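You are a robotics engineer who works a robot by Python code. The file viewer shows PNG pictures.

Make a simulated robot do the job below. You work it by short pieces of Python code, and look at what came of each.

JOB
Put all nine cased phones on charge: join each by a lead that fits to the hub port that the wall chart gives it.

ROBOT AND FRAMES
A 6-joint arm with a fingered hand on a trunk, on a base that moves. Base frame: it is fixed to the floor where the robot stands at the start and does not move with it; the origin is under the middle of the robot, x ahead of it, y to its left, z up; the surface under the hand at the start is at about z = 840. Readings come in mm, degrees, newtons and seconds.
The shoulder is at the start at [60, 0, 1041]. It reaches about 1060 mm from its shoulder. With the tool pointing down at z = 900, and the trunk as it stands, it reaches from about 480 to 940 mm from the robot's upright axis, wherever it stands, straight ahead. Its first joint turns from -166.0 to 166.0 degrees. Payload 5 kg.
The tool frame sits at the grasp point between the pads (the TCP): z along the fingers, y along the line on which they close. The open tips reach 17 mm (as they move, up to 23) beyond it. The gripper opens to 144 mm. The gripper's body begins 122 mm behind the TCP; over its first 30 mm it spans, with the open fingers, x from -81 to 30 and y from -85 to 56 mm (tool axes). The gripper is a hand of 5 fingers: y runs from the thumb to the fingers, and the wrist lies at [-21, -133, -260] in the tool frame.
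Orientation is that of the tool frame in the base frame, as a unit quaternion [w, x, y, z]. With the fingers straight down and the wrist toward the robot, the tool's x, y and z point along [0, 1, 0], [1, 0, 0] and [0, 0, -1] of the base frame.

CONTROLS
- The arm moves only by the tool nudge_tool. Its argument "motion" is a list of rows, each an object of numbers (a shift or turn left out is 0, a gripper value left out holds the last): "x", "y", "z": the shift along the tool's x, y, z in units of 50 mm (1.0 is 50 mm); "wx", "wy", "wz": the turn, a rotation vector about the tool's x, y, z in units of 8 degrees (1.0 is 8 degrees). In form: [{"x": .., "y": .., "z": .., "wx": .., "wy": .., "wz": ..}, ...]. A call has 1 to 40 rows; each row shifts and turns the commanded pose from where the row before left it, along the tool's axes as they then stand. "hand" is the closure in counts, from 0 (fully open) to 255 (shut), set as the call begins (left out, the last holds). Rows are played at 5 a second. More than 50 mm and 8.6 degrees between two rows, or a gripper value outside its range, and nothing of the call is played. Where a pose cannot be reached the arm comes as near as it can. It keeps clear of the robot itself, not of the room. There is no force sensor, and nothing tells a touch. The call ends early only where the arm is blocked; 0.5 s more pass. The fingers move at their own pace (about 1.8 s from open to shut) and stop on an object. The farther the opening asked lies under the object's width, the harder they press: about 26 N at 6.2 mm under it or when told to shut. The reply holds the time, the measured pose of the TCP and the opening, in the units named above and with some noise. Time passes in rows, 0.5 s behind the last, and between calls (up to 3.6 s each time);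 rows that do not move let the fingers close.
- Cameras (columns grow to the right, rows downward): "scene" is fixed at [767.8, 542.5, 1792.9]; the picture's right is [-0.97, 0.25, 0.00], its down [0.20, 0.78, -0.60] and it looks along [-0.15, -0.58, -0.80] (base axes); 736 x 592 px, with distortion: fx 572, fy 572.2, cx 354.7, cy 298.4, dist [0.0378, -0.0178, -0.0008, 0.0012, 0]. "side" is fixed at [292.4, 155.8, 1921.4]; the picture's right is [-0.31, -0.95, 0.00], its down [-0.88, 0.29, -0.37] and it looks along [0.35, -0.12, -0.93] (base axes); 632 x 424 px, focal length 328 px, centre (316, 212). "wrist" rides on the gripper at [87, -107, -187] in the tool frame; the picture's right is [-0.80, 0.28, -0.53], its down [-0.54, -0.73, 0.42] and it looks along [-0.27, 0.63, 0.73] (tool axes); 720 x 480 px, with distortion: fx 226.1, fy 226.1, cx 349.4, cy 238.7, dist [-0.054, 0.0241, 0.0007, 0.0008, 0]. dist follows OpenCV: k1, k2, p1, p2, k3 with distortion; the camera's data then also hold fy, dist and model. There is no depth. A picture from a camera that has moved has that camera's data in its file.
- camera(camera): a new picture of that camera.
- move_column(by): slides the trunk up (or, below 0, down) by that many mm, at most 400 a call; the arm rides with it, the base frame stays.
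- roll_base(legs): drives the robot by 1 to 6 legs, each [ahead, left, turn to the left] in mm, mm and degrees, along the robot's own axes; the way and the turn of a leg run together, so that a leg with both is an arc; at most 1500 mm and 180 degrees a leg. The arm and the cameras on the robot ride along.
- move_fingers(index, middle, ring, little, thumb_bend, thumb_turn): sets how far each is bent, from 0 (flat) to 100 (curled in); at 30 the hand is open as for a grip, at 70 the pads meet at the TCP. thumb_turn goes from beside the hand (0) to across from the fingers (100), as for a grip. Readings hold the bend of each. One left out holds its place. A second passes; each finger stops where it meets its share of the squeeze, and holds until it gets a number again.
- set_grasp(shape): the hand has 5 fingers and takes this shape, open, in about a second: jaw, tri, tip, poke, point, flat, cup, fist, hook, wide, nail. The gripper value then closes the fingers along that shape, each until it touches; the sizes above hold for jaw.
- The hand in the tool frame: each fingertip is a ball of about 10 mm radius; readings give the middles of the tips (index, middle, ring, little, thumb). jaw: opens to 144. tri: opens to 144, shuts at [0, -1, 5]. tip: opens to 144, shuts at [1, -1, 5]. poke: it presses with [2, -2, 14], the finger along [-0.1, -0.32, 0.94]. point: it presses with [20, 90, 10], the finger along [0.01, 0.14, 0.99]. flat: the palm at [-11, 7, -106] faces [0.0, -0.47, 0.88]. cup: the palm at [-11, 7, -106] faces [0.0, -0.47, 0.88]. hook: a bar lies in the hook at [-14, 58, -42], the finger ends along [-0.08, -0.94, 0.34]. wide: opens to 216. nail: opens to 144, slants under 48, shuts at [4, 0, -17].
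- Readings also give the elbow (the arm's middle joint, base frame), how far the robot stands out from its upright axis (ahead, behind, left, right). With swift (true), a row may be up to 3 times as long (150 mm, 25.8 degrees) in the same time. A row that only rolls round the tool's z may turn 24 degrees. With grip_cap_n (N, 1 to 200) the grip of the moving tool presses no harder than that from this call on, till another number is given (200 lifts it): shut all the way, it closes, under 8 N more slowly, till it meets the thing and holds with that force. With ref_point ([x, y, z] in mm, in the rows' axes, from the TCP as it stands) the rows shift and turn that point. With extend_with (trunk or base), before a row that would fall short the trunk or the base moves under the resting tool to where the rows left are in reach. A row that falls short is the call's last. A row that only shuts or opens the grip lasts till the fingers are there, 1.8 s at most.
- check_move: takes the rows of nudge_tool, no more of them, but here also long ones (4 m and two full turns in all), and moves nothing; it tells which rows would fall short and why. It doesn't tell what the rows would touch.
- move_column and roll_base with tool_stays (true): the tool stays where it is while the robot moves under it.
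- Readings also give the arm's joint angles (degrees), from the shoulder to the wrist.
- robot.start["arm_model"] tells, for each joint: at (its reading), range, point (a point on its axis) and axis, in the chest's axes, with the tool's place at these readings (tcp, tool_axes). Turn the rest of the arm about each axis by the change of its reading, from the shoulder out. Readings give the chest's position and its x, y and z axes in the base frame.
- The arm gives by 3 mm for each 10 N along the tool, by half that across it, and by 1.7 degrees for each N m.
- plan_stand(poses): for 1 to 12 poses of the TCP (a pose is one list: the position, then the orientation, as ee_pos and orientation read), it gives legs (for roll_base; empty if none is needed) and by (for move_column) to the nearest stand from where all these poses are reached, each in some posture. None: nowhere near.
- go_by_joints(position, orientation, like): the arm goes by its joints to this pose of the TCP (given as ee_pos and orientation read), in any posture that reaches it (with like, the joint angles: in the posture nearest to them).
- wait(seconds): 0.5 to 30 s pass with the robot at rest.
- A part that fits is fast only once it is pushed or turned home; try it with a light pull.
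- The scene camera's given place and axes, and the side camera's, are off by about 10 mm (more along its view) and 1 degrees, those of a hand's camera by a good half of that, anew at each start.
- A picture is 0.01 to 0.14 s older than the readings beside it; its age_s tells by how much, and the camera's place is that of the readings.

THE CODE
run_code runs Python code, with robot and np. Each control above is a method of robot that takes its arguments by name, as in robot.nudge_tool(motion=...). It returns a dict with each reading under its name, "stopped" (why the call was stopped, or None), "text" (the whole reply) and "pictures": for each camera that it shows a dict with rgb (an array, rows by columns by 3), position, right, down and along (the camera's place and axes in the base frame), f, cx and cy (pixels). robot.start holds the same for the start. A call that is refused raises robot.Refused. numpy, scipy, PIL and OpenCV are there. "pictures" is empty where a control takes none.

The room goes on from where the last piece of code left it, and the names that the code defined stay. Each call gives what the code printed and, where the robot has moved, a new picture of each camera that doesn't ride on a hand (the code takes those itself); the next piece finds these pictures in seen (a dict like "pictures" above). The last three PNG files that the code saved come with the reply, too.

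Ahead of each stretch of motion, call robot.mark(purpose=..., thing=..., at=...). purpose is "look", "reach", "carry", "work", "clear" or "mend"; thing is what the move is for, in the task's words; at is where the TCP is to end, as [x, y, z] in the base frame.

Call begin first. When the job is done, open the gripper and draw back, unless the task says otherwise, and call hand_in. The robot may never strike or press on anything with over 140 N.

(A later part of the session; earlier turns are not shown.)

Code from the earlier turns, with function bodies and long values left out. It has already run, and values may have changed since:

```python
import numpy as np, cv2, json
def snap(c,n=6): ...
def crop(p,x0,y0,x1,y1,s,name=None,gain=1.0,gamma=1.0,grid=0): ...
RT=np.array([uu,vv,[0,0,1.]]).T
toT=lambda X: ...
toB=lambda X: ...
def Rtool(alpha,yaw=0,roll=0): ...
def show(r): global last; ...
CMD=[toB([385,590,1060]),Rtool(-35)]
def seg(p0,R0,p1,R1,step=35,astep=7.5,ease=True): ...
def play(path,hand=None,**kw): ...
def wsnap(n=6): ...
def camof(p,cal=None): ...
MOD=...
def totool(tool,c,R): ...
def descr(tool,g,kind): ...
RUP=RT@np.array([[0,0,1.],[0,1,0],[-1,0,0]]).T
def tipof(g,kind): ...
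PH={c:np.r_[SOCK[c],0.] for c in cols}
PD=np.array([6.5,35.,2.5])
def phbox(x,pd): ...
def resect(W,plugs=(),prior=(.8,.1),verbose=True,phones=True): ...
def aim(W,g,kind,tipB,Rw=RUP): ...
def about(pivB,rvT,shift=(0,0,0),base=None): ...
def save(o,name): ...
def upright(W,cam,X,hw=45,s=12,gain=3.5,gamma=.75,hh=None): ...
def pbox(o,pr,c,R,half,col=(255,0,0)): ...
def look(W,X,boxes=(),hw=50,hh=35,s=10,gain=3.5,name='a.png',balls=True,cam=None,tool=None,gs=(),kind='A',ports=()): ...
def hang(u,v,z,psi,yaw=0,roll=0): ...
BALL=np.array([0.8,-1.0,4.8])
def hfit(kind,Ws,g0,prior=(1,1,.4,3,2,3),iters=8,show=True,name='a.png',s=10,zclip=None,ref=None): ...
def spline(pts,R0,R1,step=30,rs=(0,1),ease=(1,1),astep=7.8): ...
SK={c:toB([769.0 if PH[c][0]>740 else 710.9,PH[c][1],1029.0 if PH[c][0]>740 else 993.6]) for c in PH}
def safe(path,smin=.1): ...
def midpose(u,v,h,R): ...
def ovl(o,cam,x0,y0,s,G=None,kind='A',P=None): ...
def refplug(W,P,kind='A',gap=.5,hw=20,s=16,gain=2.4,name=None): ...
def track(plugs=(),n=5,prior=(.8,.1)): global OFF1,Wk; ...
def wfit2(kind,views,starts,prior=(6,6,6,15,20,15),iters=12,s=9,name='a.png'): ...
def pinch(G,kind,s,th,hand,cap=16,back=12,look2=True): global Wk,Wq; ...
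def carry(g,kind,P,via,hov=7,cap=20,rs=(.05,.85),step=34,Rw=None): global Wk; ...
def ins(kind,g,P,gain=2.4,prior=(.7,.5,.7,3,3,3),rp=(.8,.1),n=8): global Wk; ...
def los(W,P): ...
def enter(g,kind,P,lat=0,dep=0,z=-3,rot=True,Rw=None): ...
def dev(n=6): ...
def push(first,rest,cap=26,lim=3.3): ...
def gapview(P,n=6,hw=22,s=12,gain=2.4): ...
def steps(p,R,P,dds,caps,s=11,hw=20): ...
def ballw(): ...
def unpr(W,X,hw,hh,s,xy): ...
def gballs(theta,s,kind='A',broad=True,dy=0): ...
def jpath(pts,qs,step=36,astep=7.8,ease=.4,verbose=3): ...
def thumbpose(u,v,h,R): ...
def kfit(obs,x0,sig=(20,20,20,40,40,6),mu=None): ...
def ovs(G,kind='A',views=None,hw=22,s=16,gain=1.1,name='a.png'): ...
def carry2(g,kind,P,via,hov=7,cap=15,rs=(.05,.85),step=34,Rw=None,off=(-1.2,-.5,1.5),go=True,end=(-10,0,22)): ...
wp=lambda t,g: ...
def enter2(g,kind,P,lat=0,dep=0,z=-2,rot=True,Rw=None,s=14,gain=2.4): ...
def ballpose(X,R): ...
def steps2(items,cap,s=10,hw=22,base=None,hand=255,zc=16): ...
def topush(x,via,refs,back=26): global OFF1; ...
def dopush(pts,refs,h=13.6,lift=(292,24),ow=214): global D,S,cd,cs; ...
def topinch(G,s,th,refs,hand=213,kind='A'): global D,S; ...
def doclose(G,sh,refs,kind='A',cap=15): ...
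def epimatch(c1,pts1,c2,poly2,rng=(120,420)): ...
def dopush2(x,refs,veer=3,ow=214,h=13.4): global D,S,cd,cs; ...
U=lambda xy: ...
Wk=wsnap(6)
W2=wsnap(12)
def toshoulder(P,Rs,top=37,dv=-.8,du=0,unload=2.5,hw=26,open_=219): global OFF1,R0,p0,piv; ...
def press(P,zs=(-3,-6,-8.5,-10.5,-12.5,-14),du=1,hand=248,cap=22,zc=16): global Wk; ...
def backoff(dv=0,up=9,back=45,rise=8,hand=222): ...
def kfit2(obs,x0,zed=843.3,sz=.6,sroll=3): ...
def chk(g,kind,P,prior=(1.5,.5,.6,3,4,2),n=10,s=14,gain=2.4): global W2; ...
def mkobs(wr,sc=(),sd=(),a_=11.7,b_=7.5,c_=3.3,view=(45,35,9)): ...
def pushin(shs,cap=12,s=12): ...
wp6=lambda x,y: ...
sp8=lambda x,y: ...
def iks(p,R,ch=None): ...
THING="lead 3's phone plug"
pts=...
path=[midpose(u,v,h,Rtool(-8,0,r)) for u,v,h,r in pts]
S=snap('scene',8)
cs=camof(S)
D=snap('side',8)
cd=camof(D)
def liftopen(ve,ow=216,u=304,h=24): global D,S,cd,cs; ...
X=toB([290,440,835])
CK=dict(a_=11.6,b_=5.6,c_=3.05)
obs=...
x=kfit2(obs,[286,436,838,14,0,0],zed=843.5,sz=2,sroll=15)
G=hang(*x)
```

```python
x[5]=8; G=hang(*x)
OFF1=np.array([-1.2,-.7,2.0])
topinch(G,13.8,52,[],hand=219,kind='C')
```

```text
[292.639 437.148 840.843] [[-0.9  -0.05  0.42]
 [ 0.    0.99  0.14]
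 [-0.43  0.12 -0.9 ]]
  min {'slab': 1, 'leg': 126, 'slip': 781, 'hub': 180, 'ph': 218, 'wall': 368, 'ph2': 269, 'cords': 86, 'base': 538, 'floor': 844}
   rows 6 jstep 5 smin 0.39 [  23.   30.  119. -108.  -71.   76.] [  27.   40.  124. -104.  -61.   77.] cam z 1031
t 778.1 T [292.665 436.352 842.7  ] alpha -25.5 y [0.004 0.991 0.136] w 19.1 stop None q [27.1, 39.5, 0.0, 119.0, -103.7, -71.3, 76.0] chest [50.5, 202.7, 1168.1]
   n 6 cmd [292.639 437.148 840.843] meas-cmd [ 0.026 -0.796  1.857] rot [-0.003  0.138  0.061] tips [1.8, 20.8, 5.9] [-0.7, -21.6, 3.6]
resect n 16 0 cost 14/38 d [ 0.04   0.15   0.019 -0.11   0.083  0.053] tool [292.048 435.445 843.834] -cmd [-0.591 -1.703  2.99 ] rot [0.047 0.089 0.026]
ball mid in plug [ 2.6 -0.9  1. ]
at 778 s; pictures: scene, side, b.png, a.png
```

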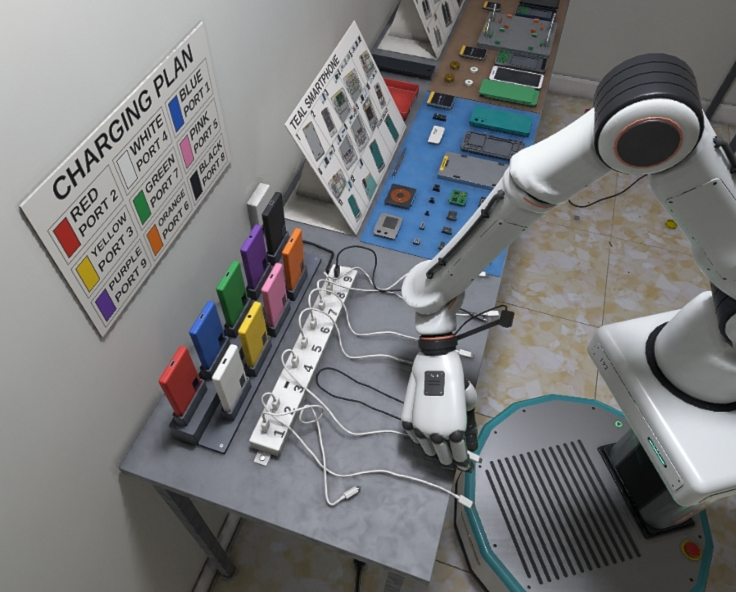

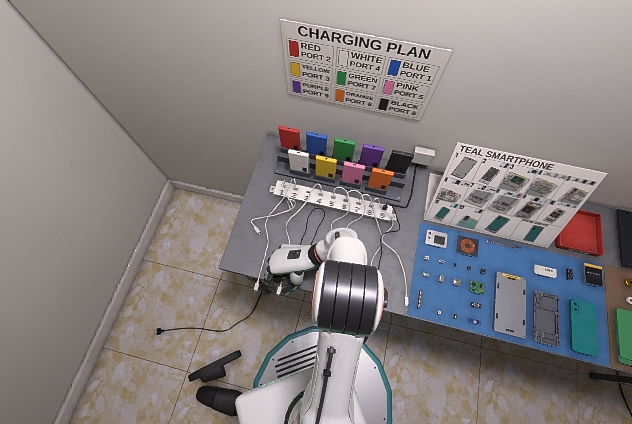

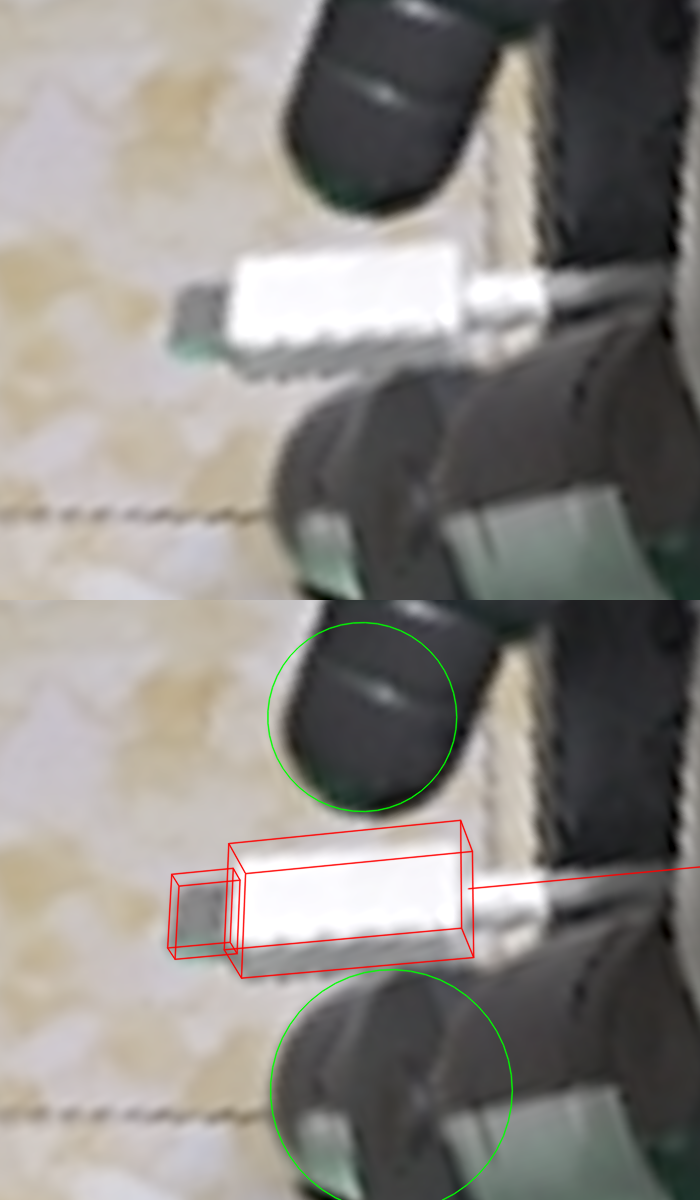

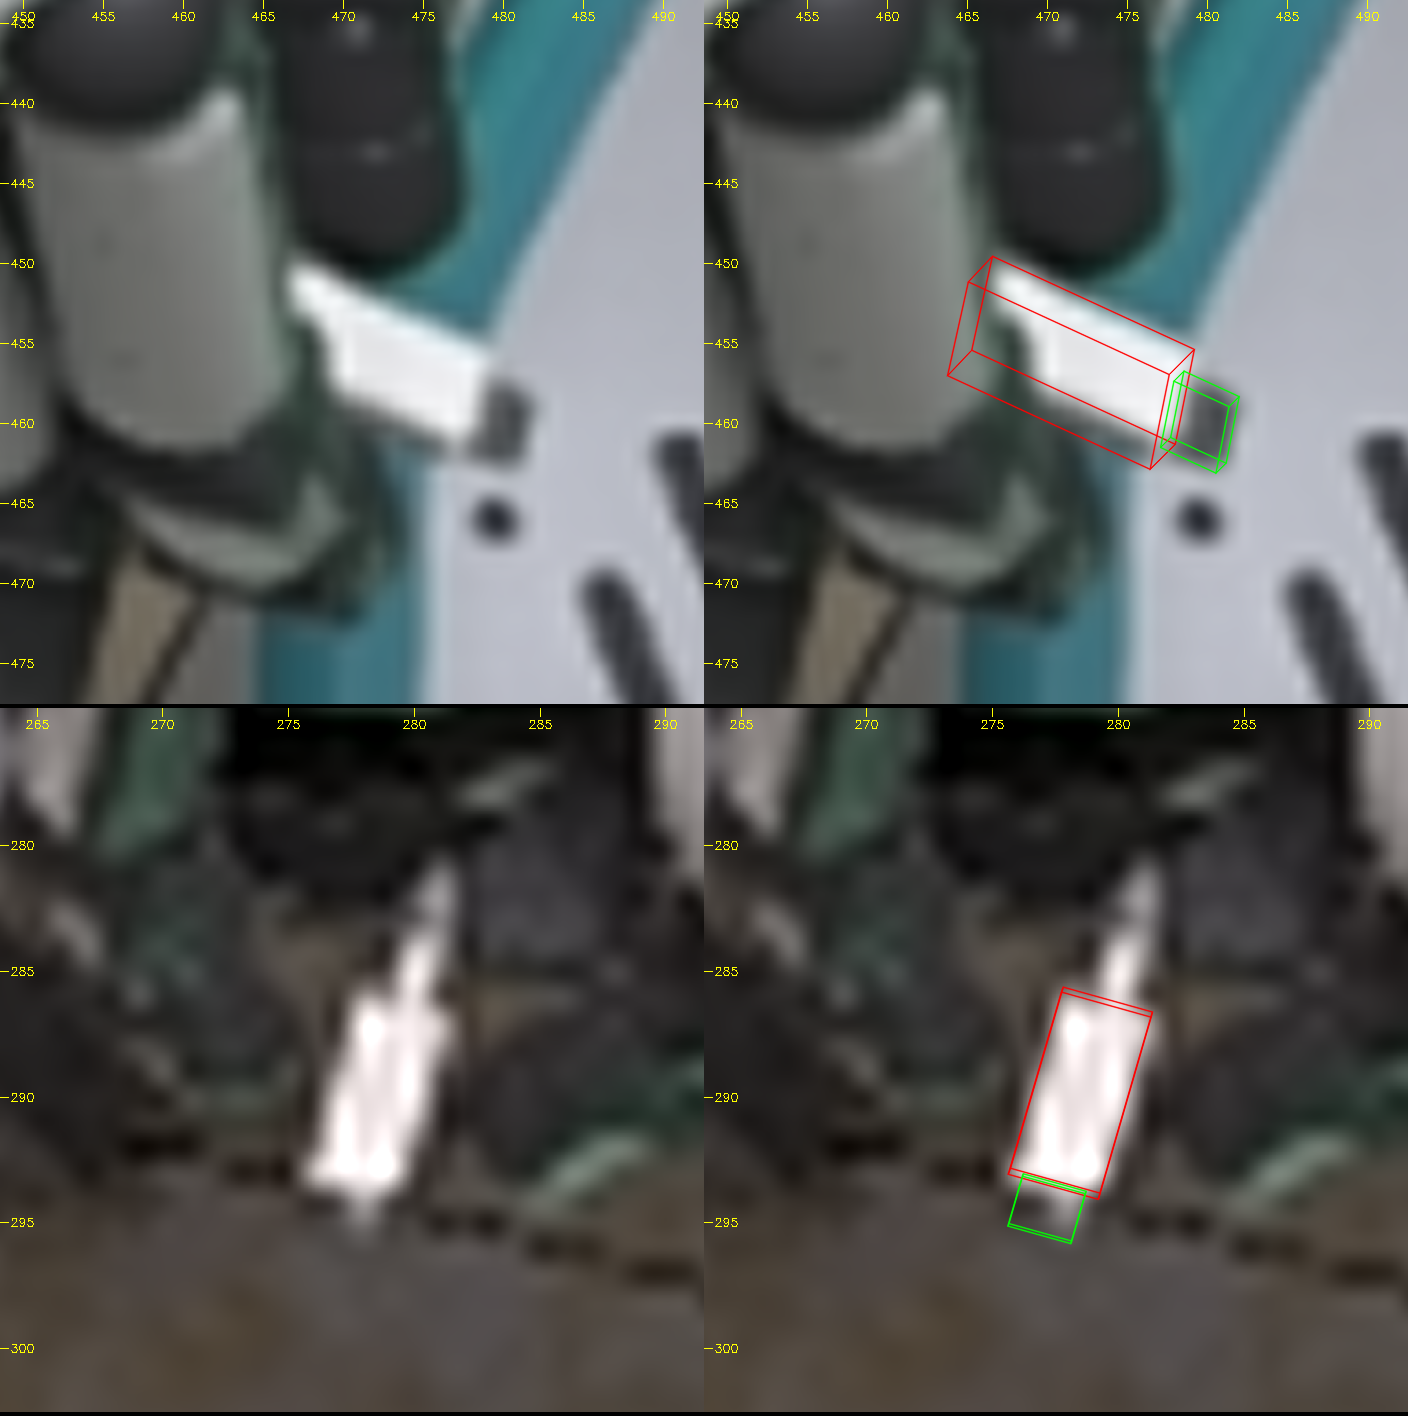

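```python
def doclose2(G,sh,rv=(0,0,0),kind='C',cap=12,n=4):
    pv_=CMD[0]+CMD[1]@BALL; p,R=about(pv_,rv,sh)
    robot.mark(purpose='reach',thing=THING,at=list(p))
    play([(p,R)]*n,hand=255,grip_cap_n=cap)
    track(n=10)
    g0=totool(Wk['tool'],*G); g0=(g0[0]*[1,0,1]+[0,.3,0],g0[1])
    g=hfit(kind,[Wk],g0,prior=(1.2,1.2,.6,6,3,4),s=12,iters=10)
    print('theta',np.degrees(np.arctan2(-g[1][0,0],-g[1][2,0]))); descr(Wk['tool'],g,kind)
    look(Wk,G[0],hw=35,hh=30,s=10,gain=2.0,gs=[g],tool=Wk['tool'],cam=Wk['camr'],name='b.png',kind=kind)
    return g
x[5]=4; G=hang(*x)
gA=doclose2(G,[-0.7,0.7,-1.1],(-4,0,0))
```

```text
t 779.3 T [290.62  436.935 842.   ] alpha -25.3 y [0.007 0.997 0.073] w 8.1 stop None q [25.3, 38.2, 0.0, 119.5, -106.4, -67.9, 78.8] chest [50.5, 202.8, 1168.1]
   n 4 cmd [291.939 438.133 839.703] meas-cmd [-1.318 -1.197  2.297] rot [ 0.408  0.032 -0.161] tips [2.5, 13.4, 5.9] [-0.3, -15.0, 4.8]
resect n 16 0 cost 12/38 d [-0.098  0.048  0.026 -0.029 -0.005  0.016] tool [290.466 435.733 843.321] -cmd [-1.473 -2.4    3.618] rot [ 0.311 -0.078 -0.053]
hfit d [-0.321  0.376  0.204  0.057  0.927  2.986] cost 1.16 tip [16.175 -0.027 17.103] balls [-0.2 12.7  0.8] [  1.6 -15.8  -0.2]
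theta 53.071023636325606
   centre [286.563 436.783 838.527] tip [268.563 436.444 834.726] axis [97.8  1.8 20.7] wide [-3.1 99.8  5.8]
at 779 s; pictures: scene, side, a.png, b.png
```

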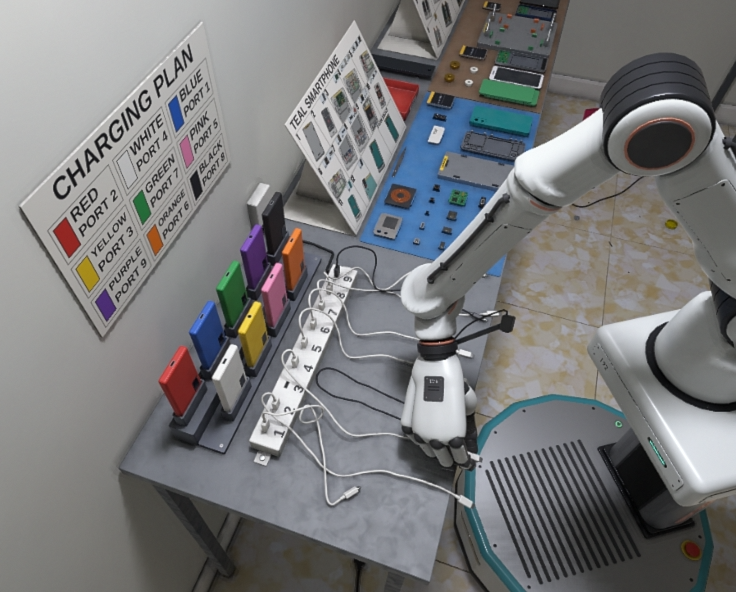

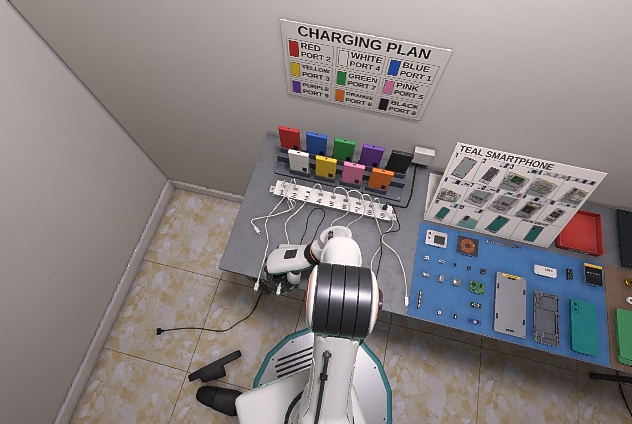

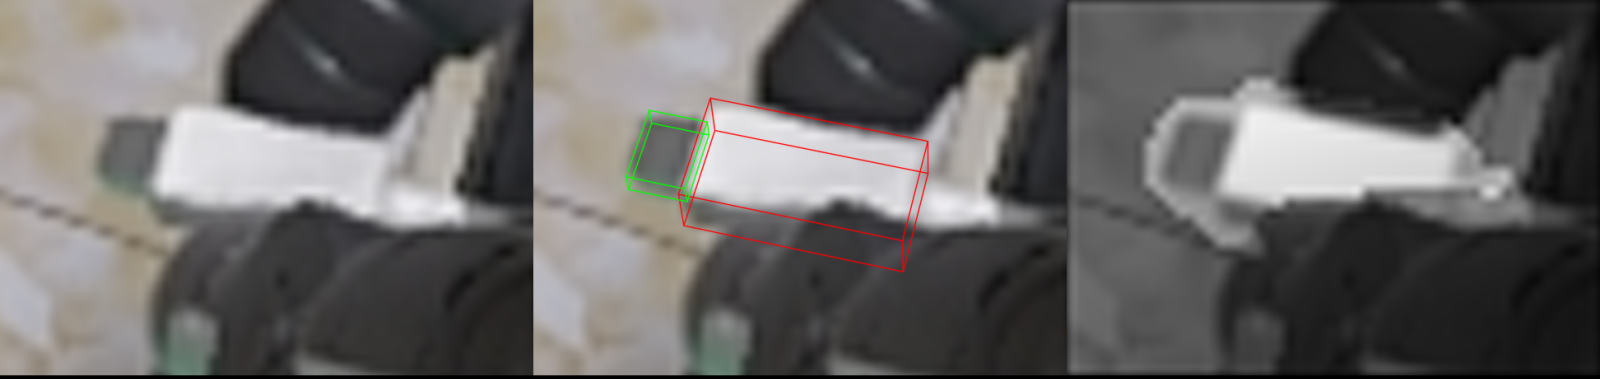

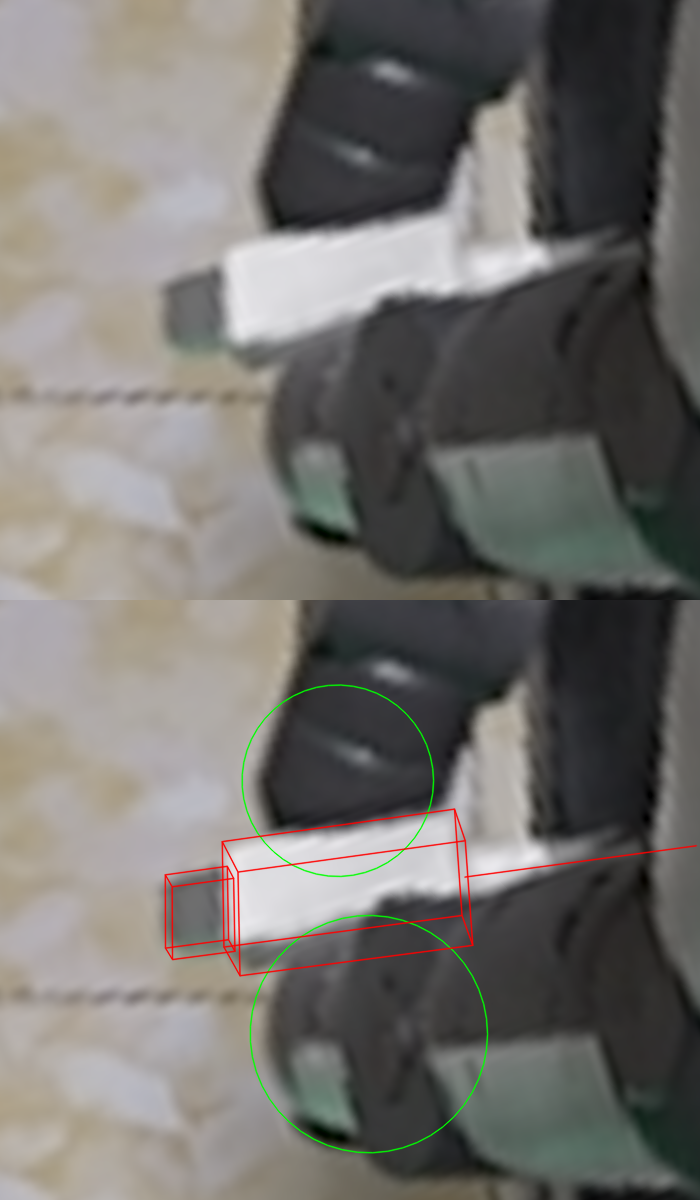

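```python
P=SK['white']
via=[(296,438,885),(420,485,1010),(590,495,1065)]
path=carry2(gA,'C',P,via,rs=(.12,.85),cap=12,off=(0,-.5,1.2),hov=7,end=(-14,2,24),go=False)
```

```text
0 [292. 437. 853.] [  25.   36.  120. -107.  -69.   81.] e0.00 s0.41 st2 {'slab': 7, 'cords': 90}
   2 [298. 439. 891.] [  25.   32.  120. -108.  -72.   86.] e0.00 s0.43 st3 {'slab': 37, 'cords': 88}
   4 [325. 451. 932.] [  24.   25.  120. -109.  -72.   89.] e0.00 s0.43 st4 {'slab': 77, 'cords': 94}
   6 [366. 468. 972.] [  22.   18.  120. -109.  -66.   86.] e0.00 s0.40 st4 {'slab': 116, 'cords': 92}
   8 [ 417.  484. 1008.] [  19.   12.  120. -109.  -56.   78.] e0.00 s0.35 st5 {'cords': 99}
   10 [ 476.  495. 1038.] [  17.   10.  120. -106.  -44.   63.] e0.00 s0.27 st8 {'cords': 76}
   12 [ 539.  498. 1058.] [ 17.  11. 119. -93. -34.  39.] e0.00 s0.20 st14 {'cords': 84}
   14 [ 600.  494. 1065.] [ 18.  15. 117. -71. -32.   9.] e0.00 s0.18 st14 {'ph': 105, 'cords': 91}
   16 [ 653.  486. 1063.] [ 19.  21. 112. -58. -34.  -6.] e0.00 s0.20 st4 {'ph': 64, 'ph2': 93, 'cords': 88}
   18 [ 692.  480. 1047.] [ 21.  28. 105. -61. -35.  -4.] e0.00 s0.20 st3 {'ph': 33, 'ph2': 51, 'cords': 74}
   20 [ 707.  477. 1023.] [ 22.  32. 102. -59. -37.  -6.] e0.00 s0.21 st2 {'ph': 8, 'ph2': 34, 'cords': 54}
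  min {'slab': 7, 'leg': 129, 'slip': 793, 'hub': 147, 'ph': 8, 'wall': 134, 'ph2': 34, 'cords': 54, 'base': 550, 'floor': 859}
   rows 21 jstep 15 smin 0.18 [  17.   10.  102. -110.  -73.   -6.] [ 25.  36. 120. -58. -32.  89.] cam z 1052
at 779 s; pictures: none, as the robot has not moved
```

```python
gB=carry2(gA,'C',P,via,rs=(.12,.85),cap=12,off=(0,-.5,1.2),hov=8,end=(-14,2,24))
save(np.clip((Wk['f32']*2.2/255),0,1).__pow__(.8).__mul__(255).astype(np.uint8),'c.png')
```

```text
min {'slab': 7, 'leg': 129, 'slip': 793, 'hub': 148, 'ph': 9, 'wall': 134, 'ph2': 34, 'cords': 55, 'base': 550, 'floor': 859}
   rows 21 jstep 15 smin 0.18 [  17.   10.  102. -110.  -73.   -6.] [ 25.  36. 120. -59. -32.  89.] cam z 1052
t 783.9 T [ 706.782  477.517 1024.5  ] alpha 52.9 y [-0.009  0.999  0.04 ] w 5.7 stop None q [21.5, 31.5, 0.0, 102.4, -59.8, -36.7, -5.1] chest [50.2, 203.2, 1168.7]
   n 22 cmd [ 706.952  477.425 1023.589] meas-cmd [-0.169  0.092  0.911] rot [0.055 0.226 0.167] tips [1.1, 13.1, 6.5] [-0.3, -15.0, 4.8]
resect n 7 6 cost 28/130 d [ 0.405 -0.619 -1.749  0.036 -0.123  0.013] tool [ 706.826  477.584 1024.79 ] -cmd [-0.126  0.159  1.201] rot [0.041 0.267 0.179]
hfit d [-0.635 -0.285 -0.161 -0.664 -1.413 -1.766] cost 1.19 tip [16.307  0.225 17.977] balls [ 0.7 12.7 -0.2] [  2.7 -15.4  -0.2]
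   centre [ 710.908  478.208 1019.347] tip [ 711.277  478.787 1000.96 ] axis [-2.  -3.1 99.9] wide [ 0.8 99.9  3.2]
   tip-target [0.38 0.97 7.36]
at 784 s; pictures: scene, side, a.png, b.png, c.png
```

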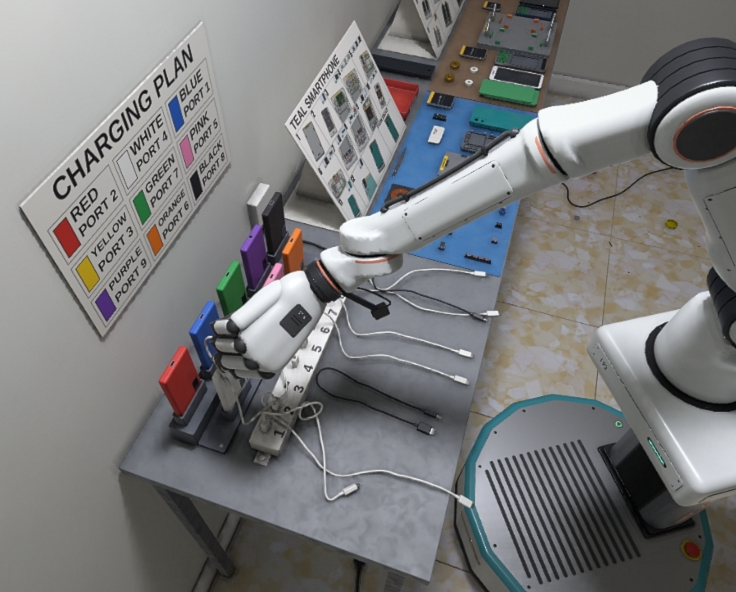

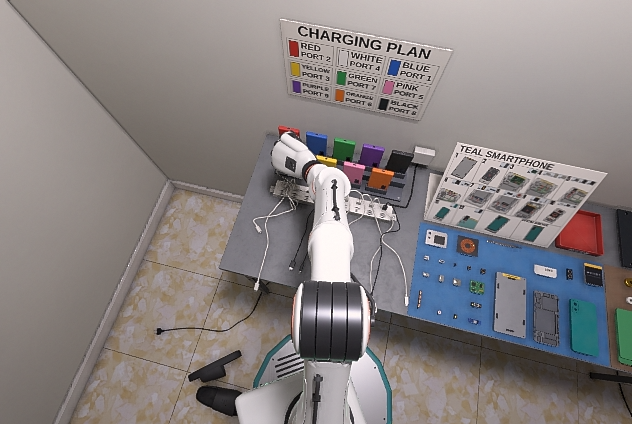

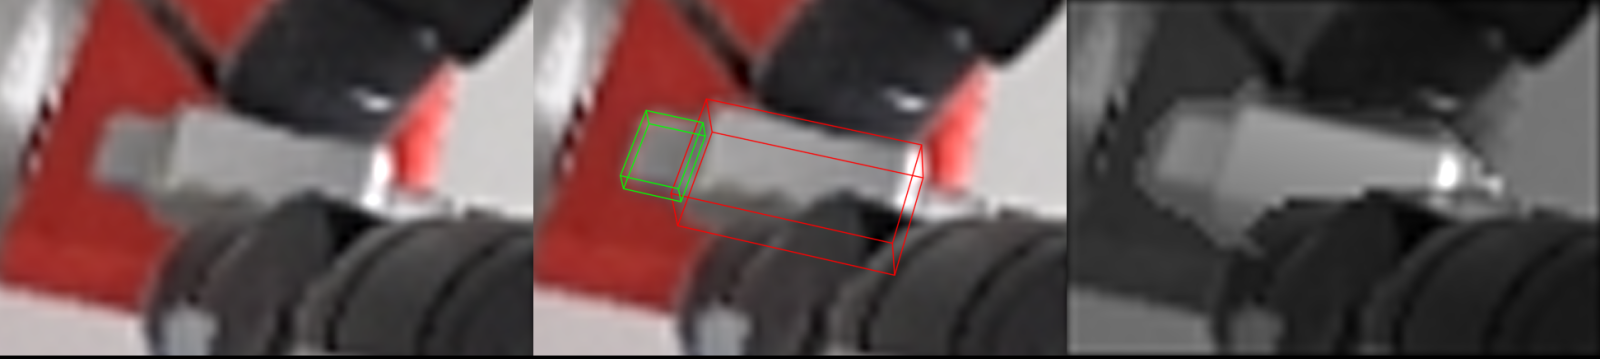

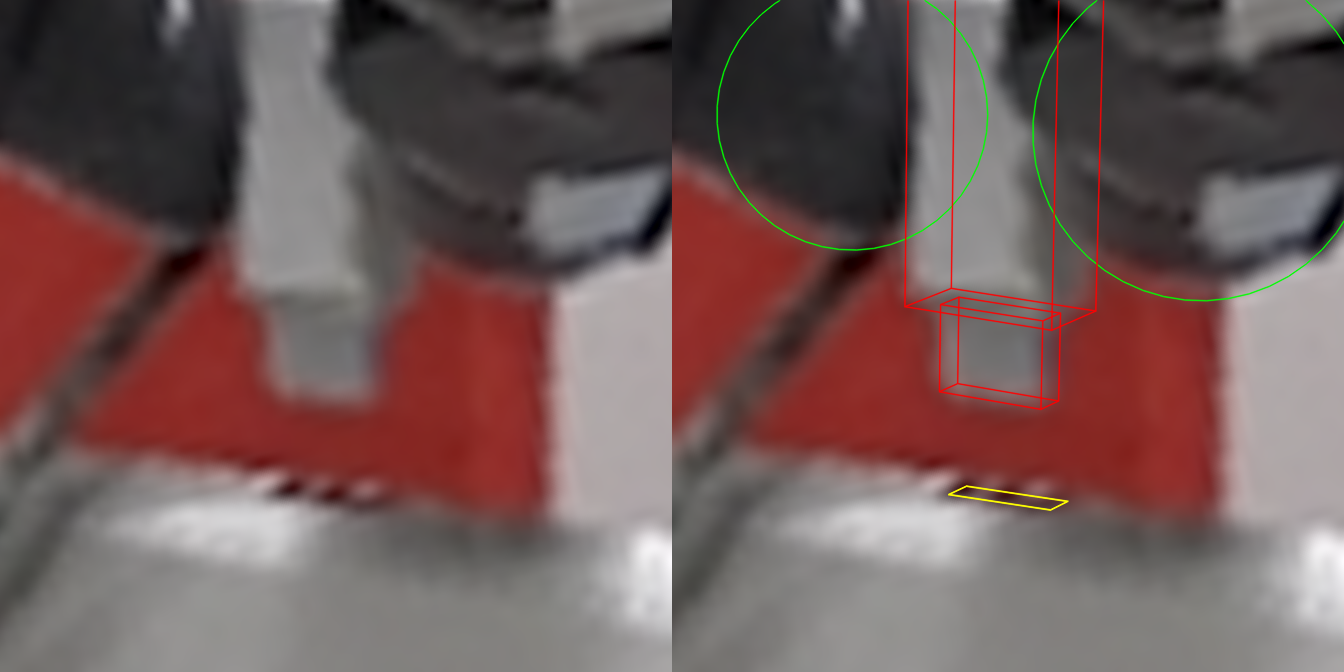

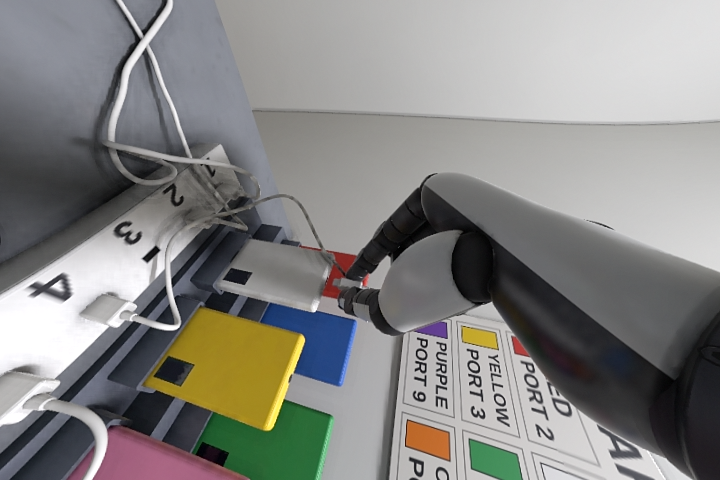

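```python
print(PH, PD)
def phview(W,c,hw=48,hh=14,s=16,gain=2.4,name='b.png',g=None,kind='C'):
    P_=SK[c]; o,pr,sc=upright(W,W['camr'],P_+[0,0,2],hw=hw,hh=hh,s=s,gain=gain); o0=o.copy()
    b=phbox(PH[c],PD); pbox(o,pr,b[0],b[1],np.array(b[2]),(0,255,0)); m=MOD[kind]; pbox(o,pr,P_,RT,np.array([m[6],m[5],0]),(255,255,0))
    save(np.vstack([o0,o]),name)
phview(Wk,'white')
S=snap('scene',10); cs=camof(S)
save(crop(S,170,310,370,480,6,gain=1.2,grid=20),'a.png')
```

```text
{'red': array([ 769.171,  524.898, 1028.79 ,    0.187]), 'blue': array([ 769.185,  430.814, 1027.805,   -0.096]), 'green': array([ 768.647,  336.952, 1029.631,    0.104]), 'purple': array([ 767.393,  242.822, 1025.376,   -2.186]), 'black': array([ 768.616,  149.086, 1029.186,    0.142]), 'white': array([711.16 , 477.817, 993.541,  -0.523]), 'yellow': array([710.873, 383.871, 993.587,  -0.413]), 'pink': array([710.344, 290.031, 994.327,  -0.568]), 'orange': array([710.675, 196.117, 993.492,   0.124])} [ 7.628 35.012  5.086]
at 784 s; pictures: b.png, a.png
```

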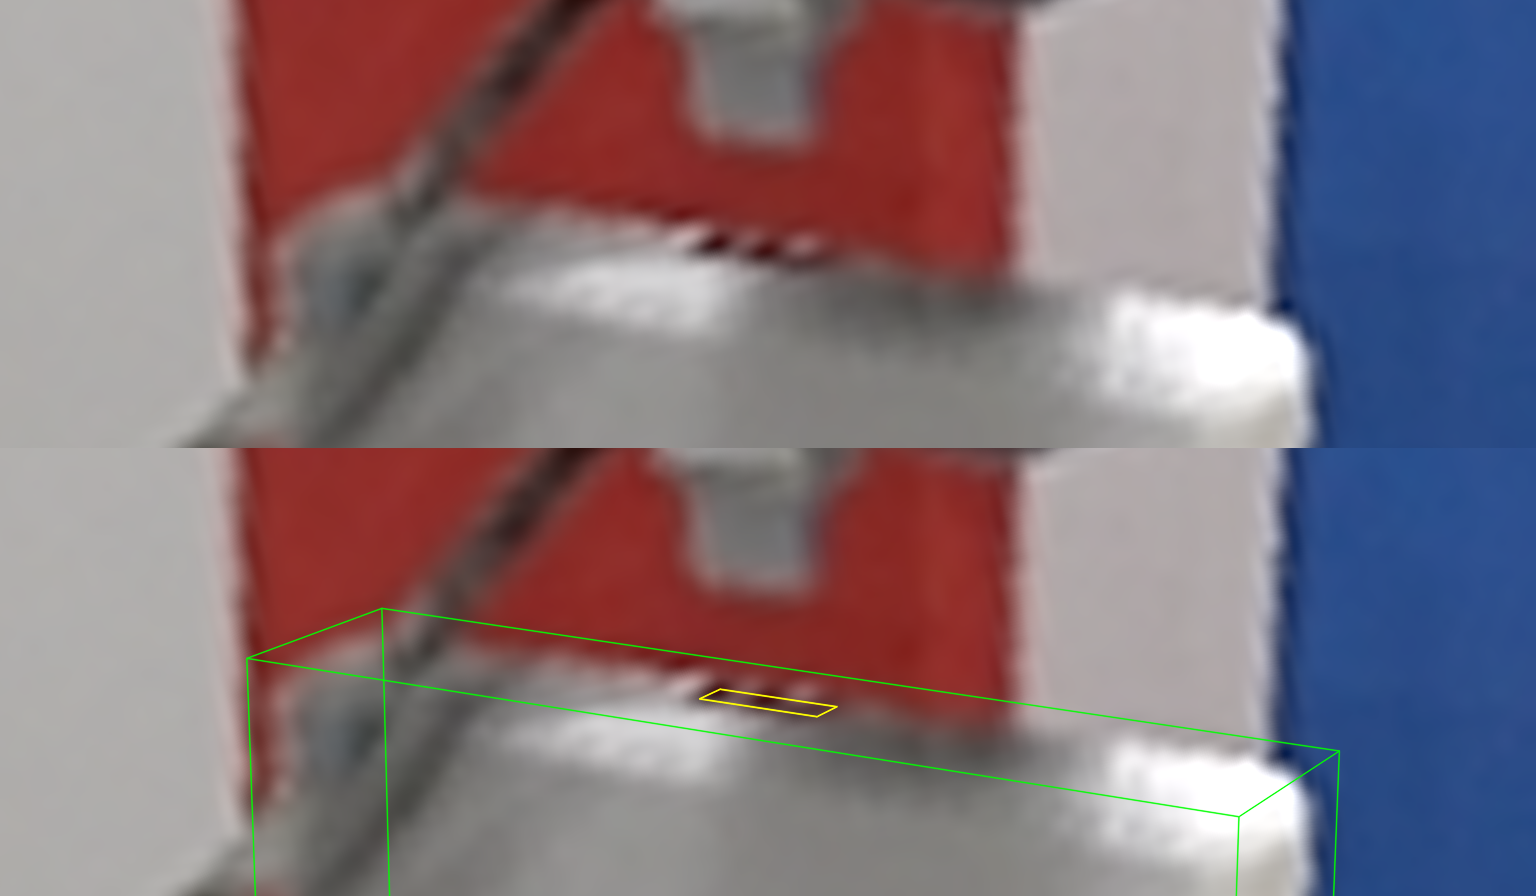

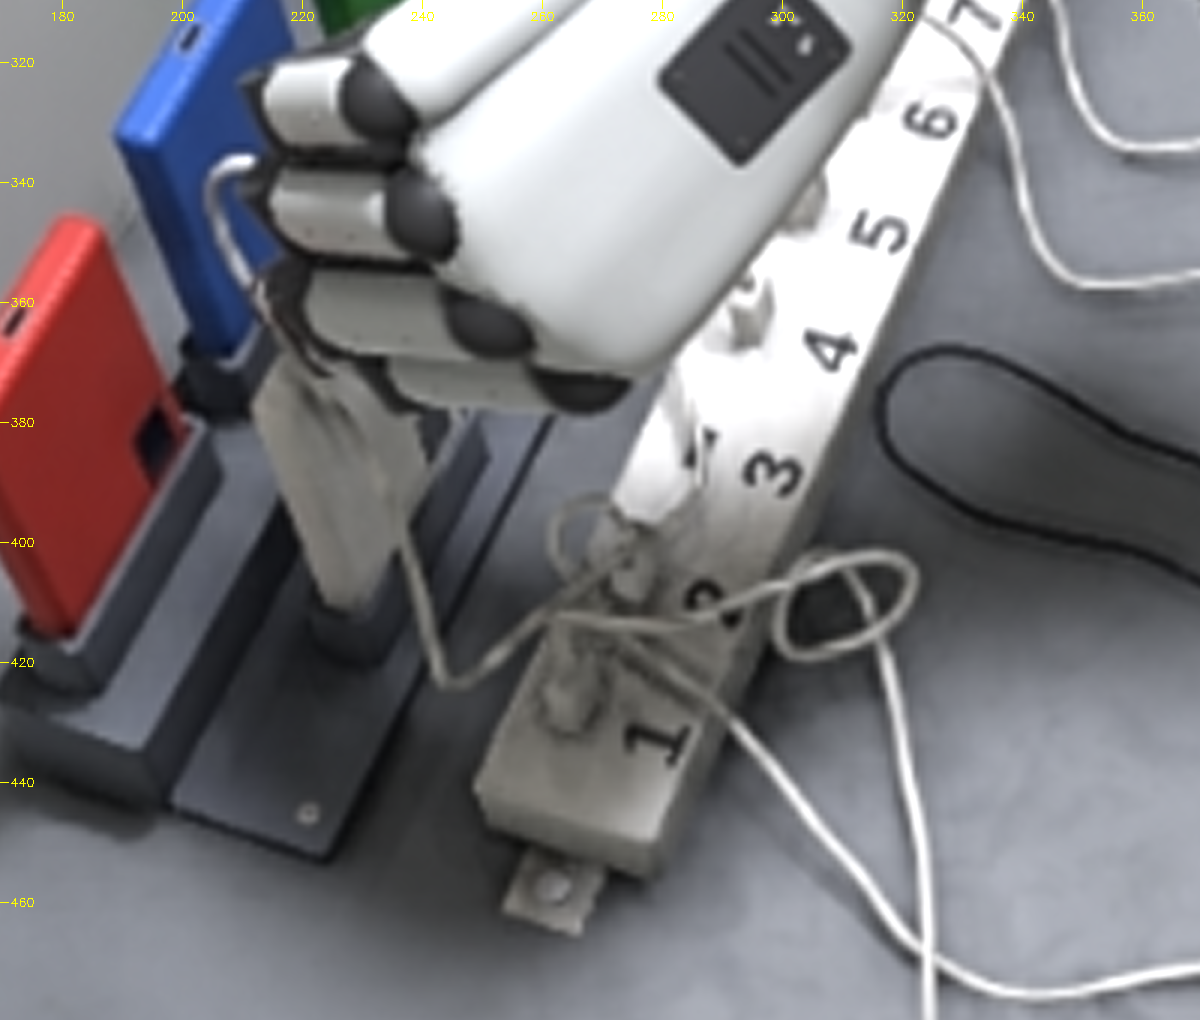

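```python
c0=enter2(gB,'C',P,lat=-0.1,dep=0.3,z=-2.5)
g3=chk(gB,'C',P)
```

```text
rows 7 jstep 2 smin 0.20 [ 21.  32. 101. -64. -36.  -4.] [ 21.  33. 102. -62. -35.  -3.] cam z 1060
t 785.4 T [ 707.237  478.287 1016.   ] alpha 52.1 y [-0.016  1.     0.009] w 5.7 stop None q [21.1, 32.2, 0.0, 101.5, -63.3, -34.9, -3.5] chest [50.0, 203.3, 1168.7]
   n 7 cmd [ 707.271  477.407 1013.84 ] meas-cmd [-0.034  0.88   2.16 ] rot [ 0.089 -0.17   0.132] tips [1.1, 13.1, 6.5] [-0.3, -15.0, 4.8]
lag [0.1 0.8 1.2] [-2.7  0.9  1.4]
resect n 7 5 cost 26/124 d [-0.225  1.035 -0.736  0.084  0.029  0.048] tool [ 706.252  478.081 1016.522] -cmd [-1.019  0.674  2.682] rot [-0.066 -0.053  0.161]
hfit d [ 0.364 -0.074  0.037  0.509  1.177 -0.285] cost 1.32 tip [16.276  0.25  17.424] balls [ 0.3 12.8 -0.4] [  2.4 -15.3  -0.1]
   centre [ 710.213  478.481 1011.366] tip [709.939 478.536 992.968] axis [  1.5  -0.3 100. ] wide [ -0.9 100.    0.3]
tip-P [-0.961  0.72  -0.632] w 5.7
at 785 s; pictures: scene, side, a.png
```

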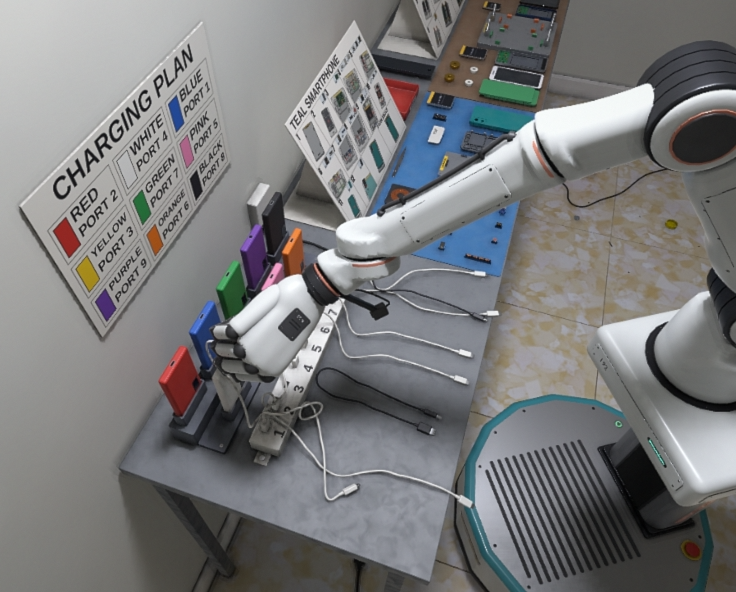

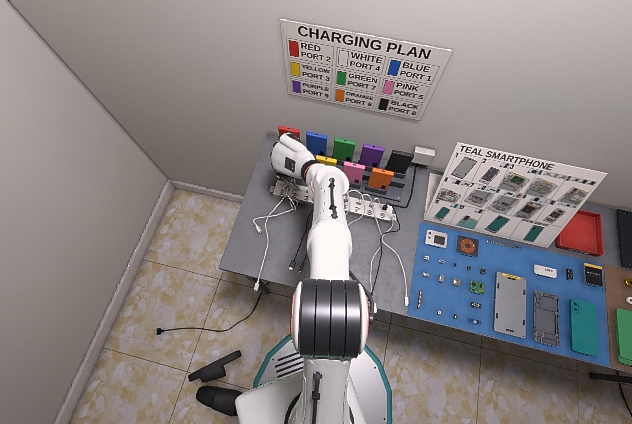

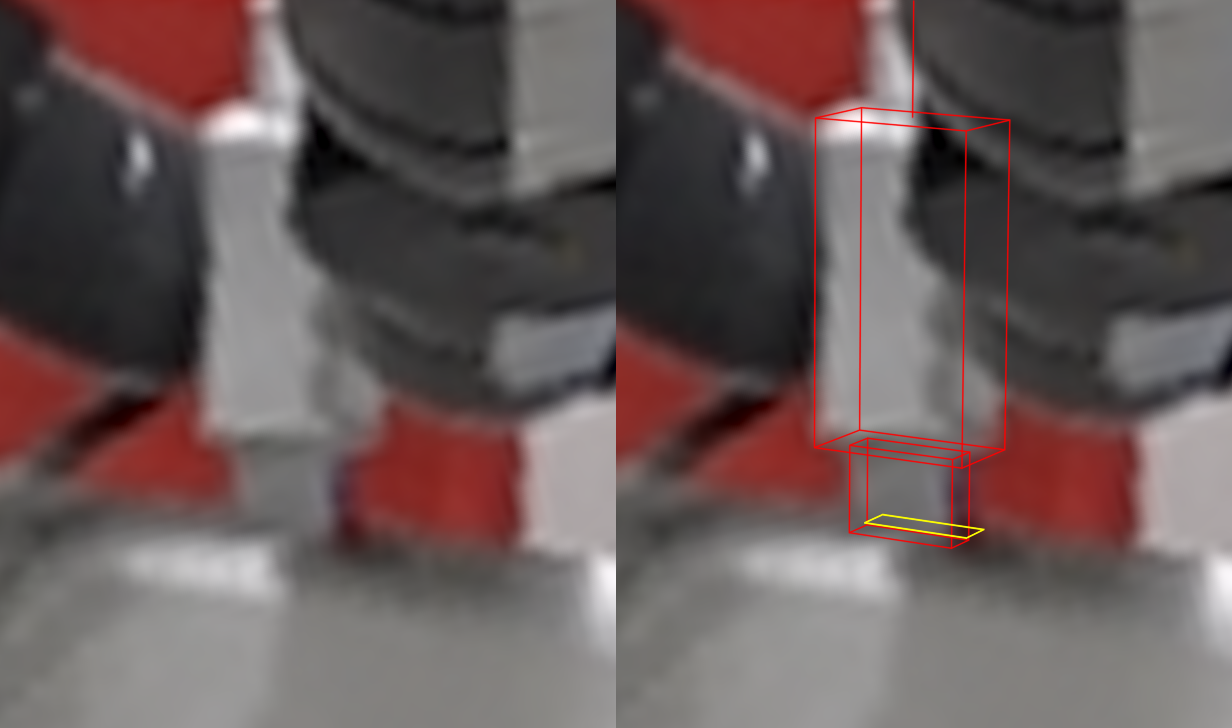

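```python
def hover(W,g,kind,P,lat=0,dep=0,z=1.8,rot=True,lift=0,cap=12,prior=(.8,.4,.4,2,2,1.5),gain=2.4,Rw=None):
    global Wk
    d,rt=los(W,P); Rw=RUP if Rw is None else Rw
    p,R=aim(W,g,kind,P+toB(rt*lat+d*dep)+[0,0,z],Rw if rot else W['tool'][1]@g[1])
    if lift: p=p+[0,0,lift]
    robot.mark(purpose='work',thing=THING,at=list(p))
    pre=[(np.r_[CMD[0][:2],p[2]],CMD[1])] if lift else []
    a=pre[0] if pre else CMD
    play(safe(pre+seg(a[0],a[1],p,R,4,ease=False)+[(p,R)]),hand=255,grip_cap_n=cap)
    Wk=wsnap(12); resect(Wk)
    gb=hfit(kind,[Wk],g,prior=prior,s=12,iters=8,zclip=P[2],show=False); descr(Wk['tool'],gb,kind)
    t=toT(Wk['tool'][0]+Wk['tool'][1]@tipof(gb,kind)-P); print('   tip-target',t.round(2),'lat %.2f dep %.2f'%(t@rt,t@d),'w',last['gripper_width'])
    look(Wk,P+[0,0,6],hw=18,hh=18,s=20,gain=gain,gs=[gb],tool=Wk['tool'],cam=Wk['camr'],ports=[P],name='a.png',kind=kind,balls=False)
    return gb
g2=hover(W2,g3,'C',P,lat=-.1,dep=.4,z=1.8,rot=False,lift=1.4)
```

```text
rows 3 jstep 1 smin 0.20 [ 21.  32. 101. -64. -35.  -3.] [ 21.  32. 101. -64. -35.  -3.] cam z 1064
t 786.2 T [ 708.072  478.47  1018.4  ] alpha 52.0 y [-0.017  1.     0.008] w 5.7 stop None q [21.2, 32.0, 0.0, 101.2, -64.1, -34.8, -2.7] chest [50.1, 203.2, 1168.7]
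   n 3 cmd [ 708.532  476.97  1017.672] meas-cmd [-0.461  1.499  0.728] rot [ 0.074 -0.122  0.161] tips [1.1, 13.1, 6.5] [-0.3, -15.0, 4.8]
resect n 7 6 cost 31/126 d [ 0.557  0.047 -1.899  0.073 -0.078  0.038] tool [ 707.514  477.719 1019.115] -cmd [-1.018  0.748  1.443] rot [-0.058 -0.034  0.172]
hfit d [-0.237 -0.066 -0.008 -0.039 -0.331  0.   ] cost 1.27 tip [16.395  0.183 17.658] balls [ 0.6 12.9 -0.4] [  2.6 -15.2  -0.1]
   centre [ 711.478  478.055 1013.721] tip [711.304 478.114 995.322] axis [  0.9  -0.3 100. ] wide [ -0.8 100.    0.3]
   tip-target [0.4  0.3  1.72] lat -0.06 dep 0.50 w 5.7
at 786 s; pictures: scene, side, a.png
```

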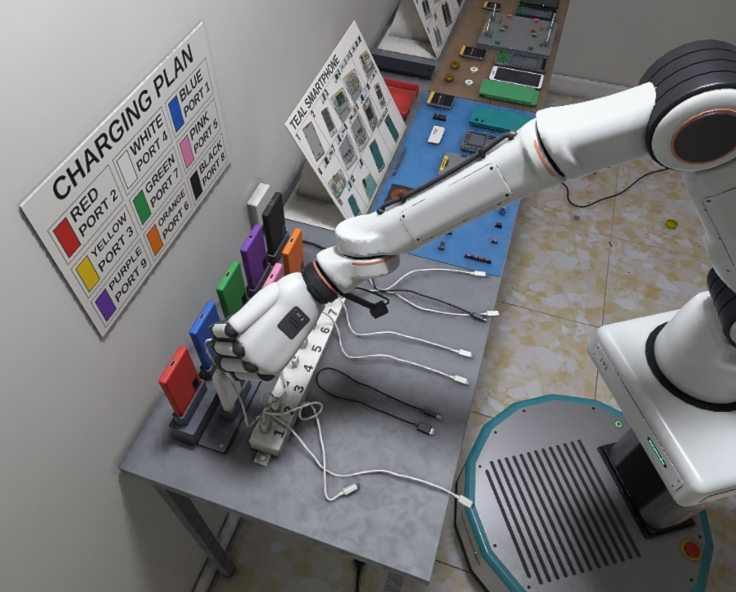

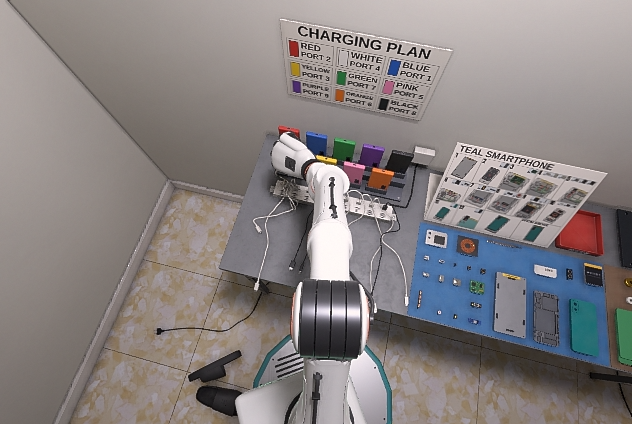

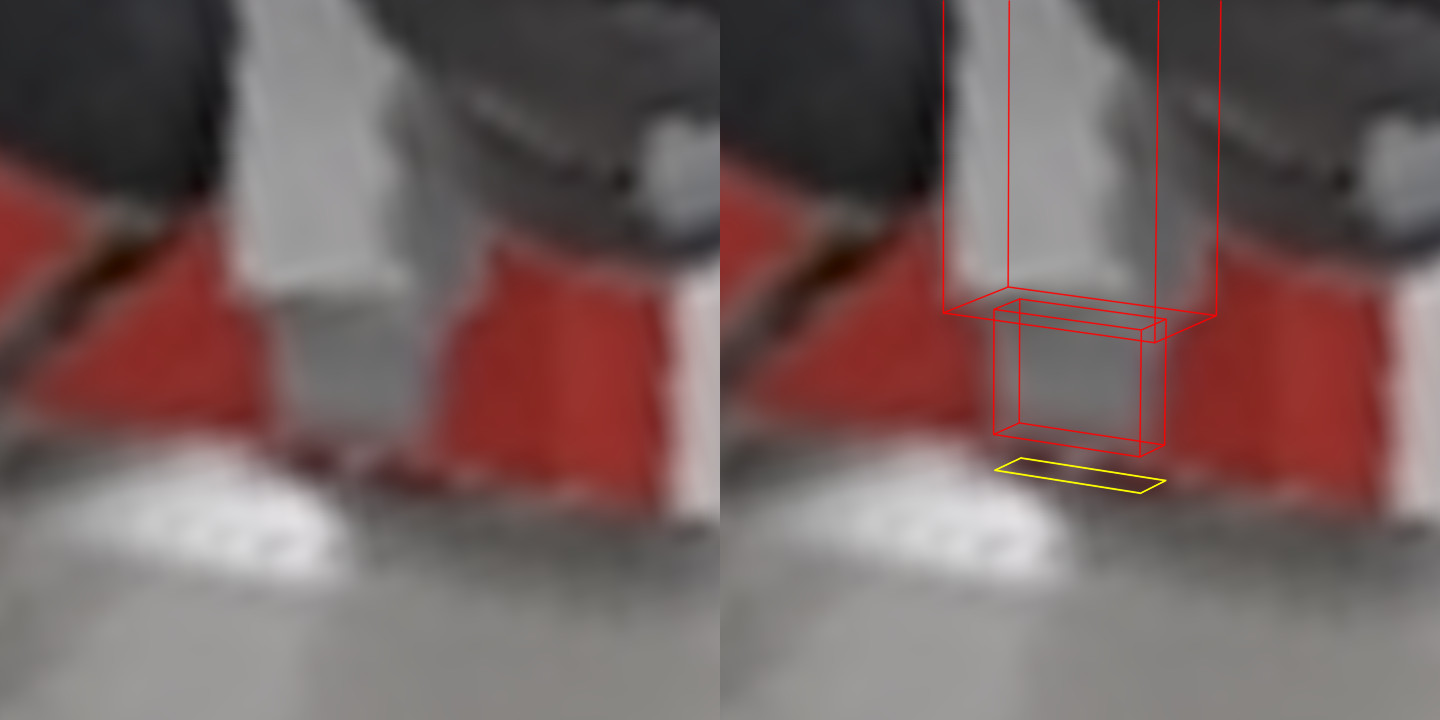

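```python
def lower(dz,cap=12,n=3,sh=(0,0)):
    p,R=CMD[0].copy(),CMD[1].copy()
    robot.mark(purpose='work',thing=THING,at=list(p+[0,0,-dz]))
    path=[(p+toB([sh[0]*k,sh[1]*k,-dz*k]),R) for k in np.linspace(0,1,n+1)[1:]]
    play(safe(path+[path[-1]]),hand=255,grip_cap_n=cap)
lower(4.7); g3=chk(g2,'C',P)
```

```text
rows 4 jstep 1 smin 0.20 [ 21.  33. 101. -64. -35.  -3.] [ 21.  33. 101. -63. -35.  -3.] cam z 1059
t 787.0 T [ 708.471  477.299 1015.4  ] alpha 52.1 y [-0.016  1.     0.009] w 5.7 stop None q [21.2, 32.4, 0.0, 101.2, -63.3, -35.1, -3.5] chest [49.9, 203.3, 1168.8]
   n 4 cmd [ 708.532  476.97  1012.972] meas-cmd [-0.061  0.329  2.428] rot [ 0.089 -0.17   0.132] tips [1.1, 13.1, 6.5] [-0.3, -15.0, 4.8]
resect n 7 6 cost 27/125 d [ 0.31  -0.478 -0.086  0.078 -0.033  0.083] tool [ 707.741  477.128 1016.126] -cmd [-0.791  0.158  3.155] rot [-0.015 -0.112  0.191]
hfit d [ 0.213  0.209 -0.253 -0.024  2.476 -0.161] cost 1.49 tip [16.542  0.449 17.09 ] balls [ 0.3 12.7 -0.1] [  2.5 -15.4   0.2]
   centre [ 711.965  477.68  1010.95 ] tip [711.021 477.797 992.575] axis [ 5.1 -0.6 99.9] wide [ -0.8 100.    0.7]
tip-P [ 0.121 -0.019 -1.025] w 5.7
at 787 s; pictures: scene, side, a.png
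```

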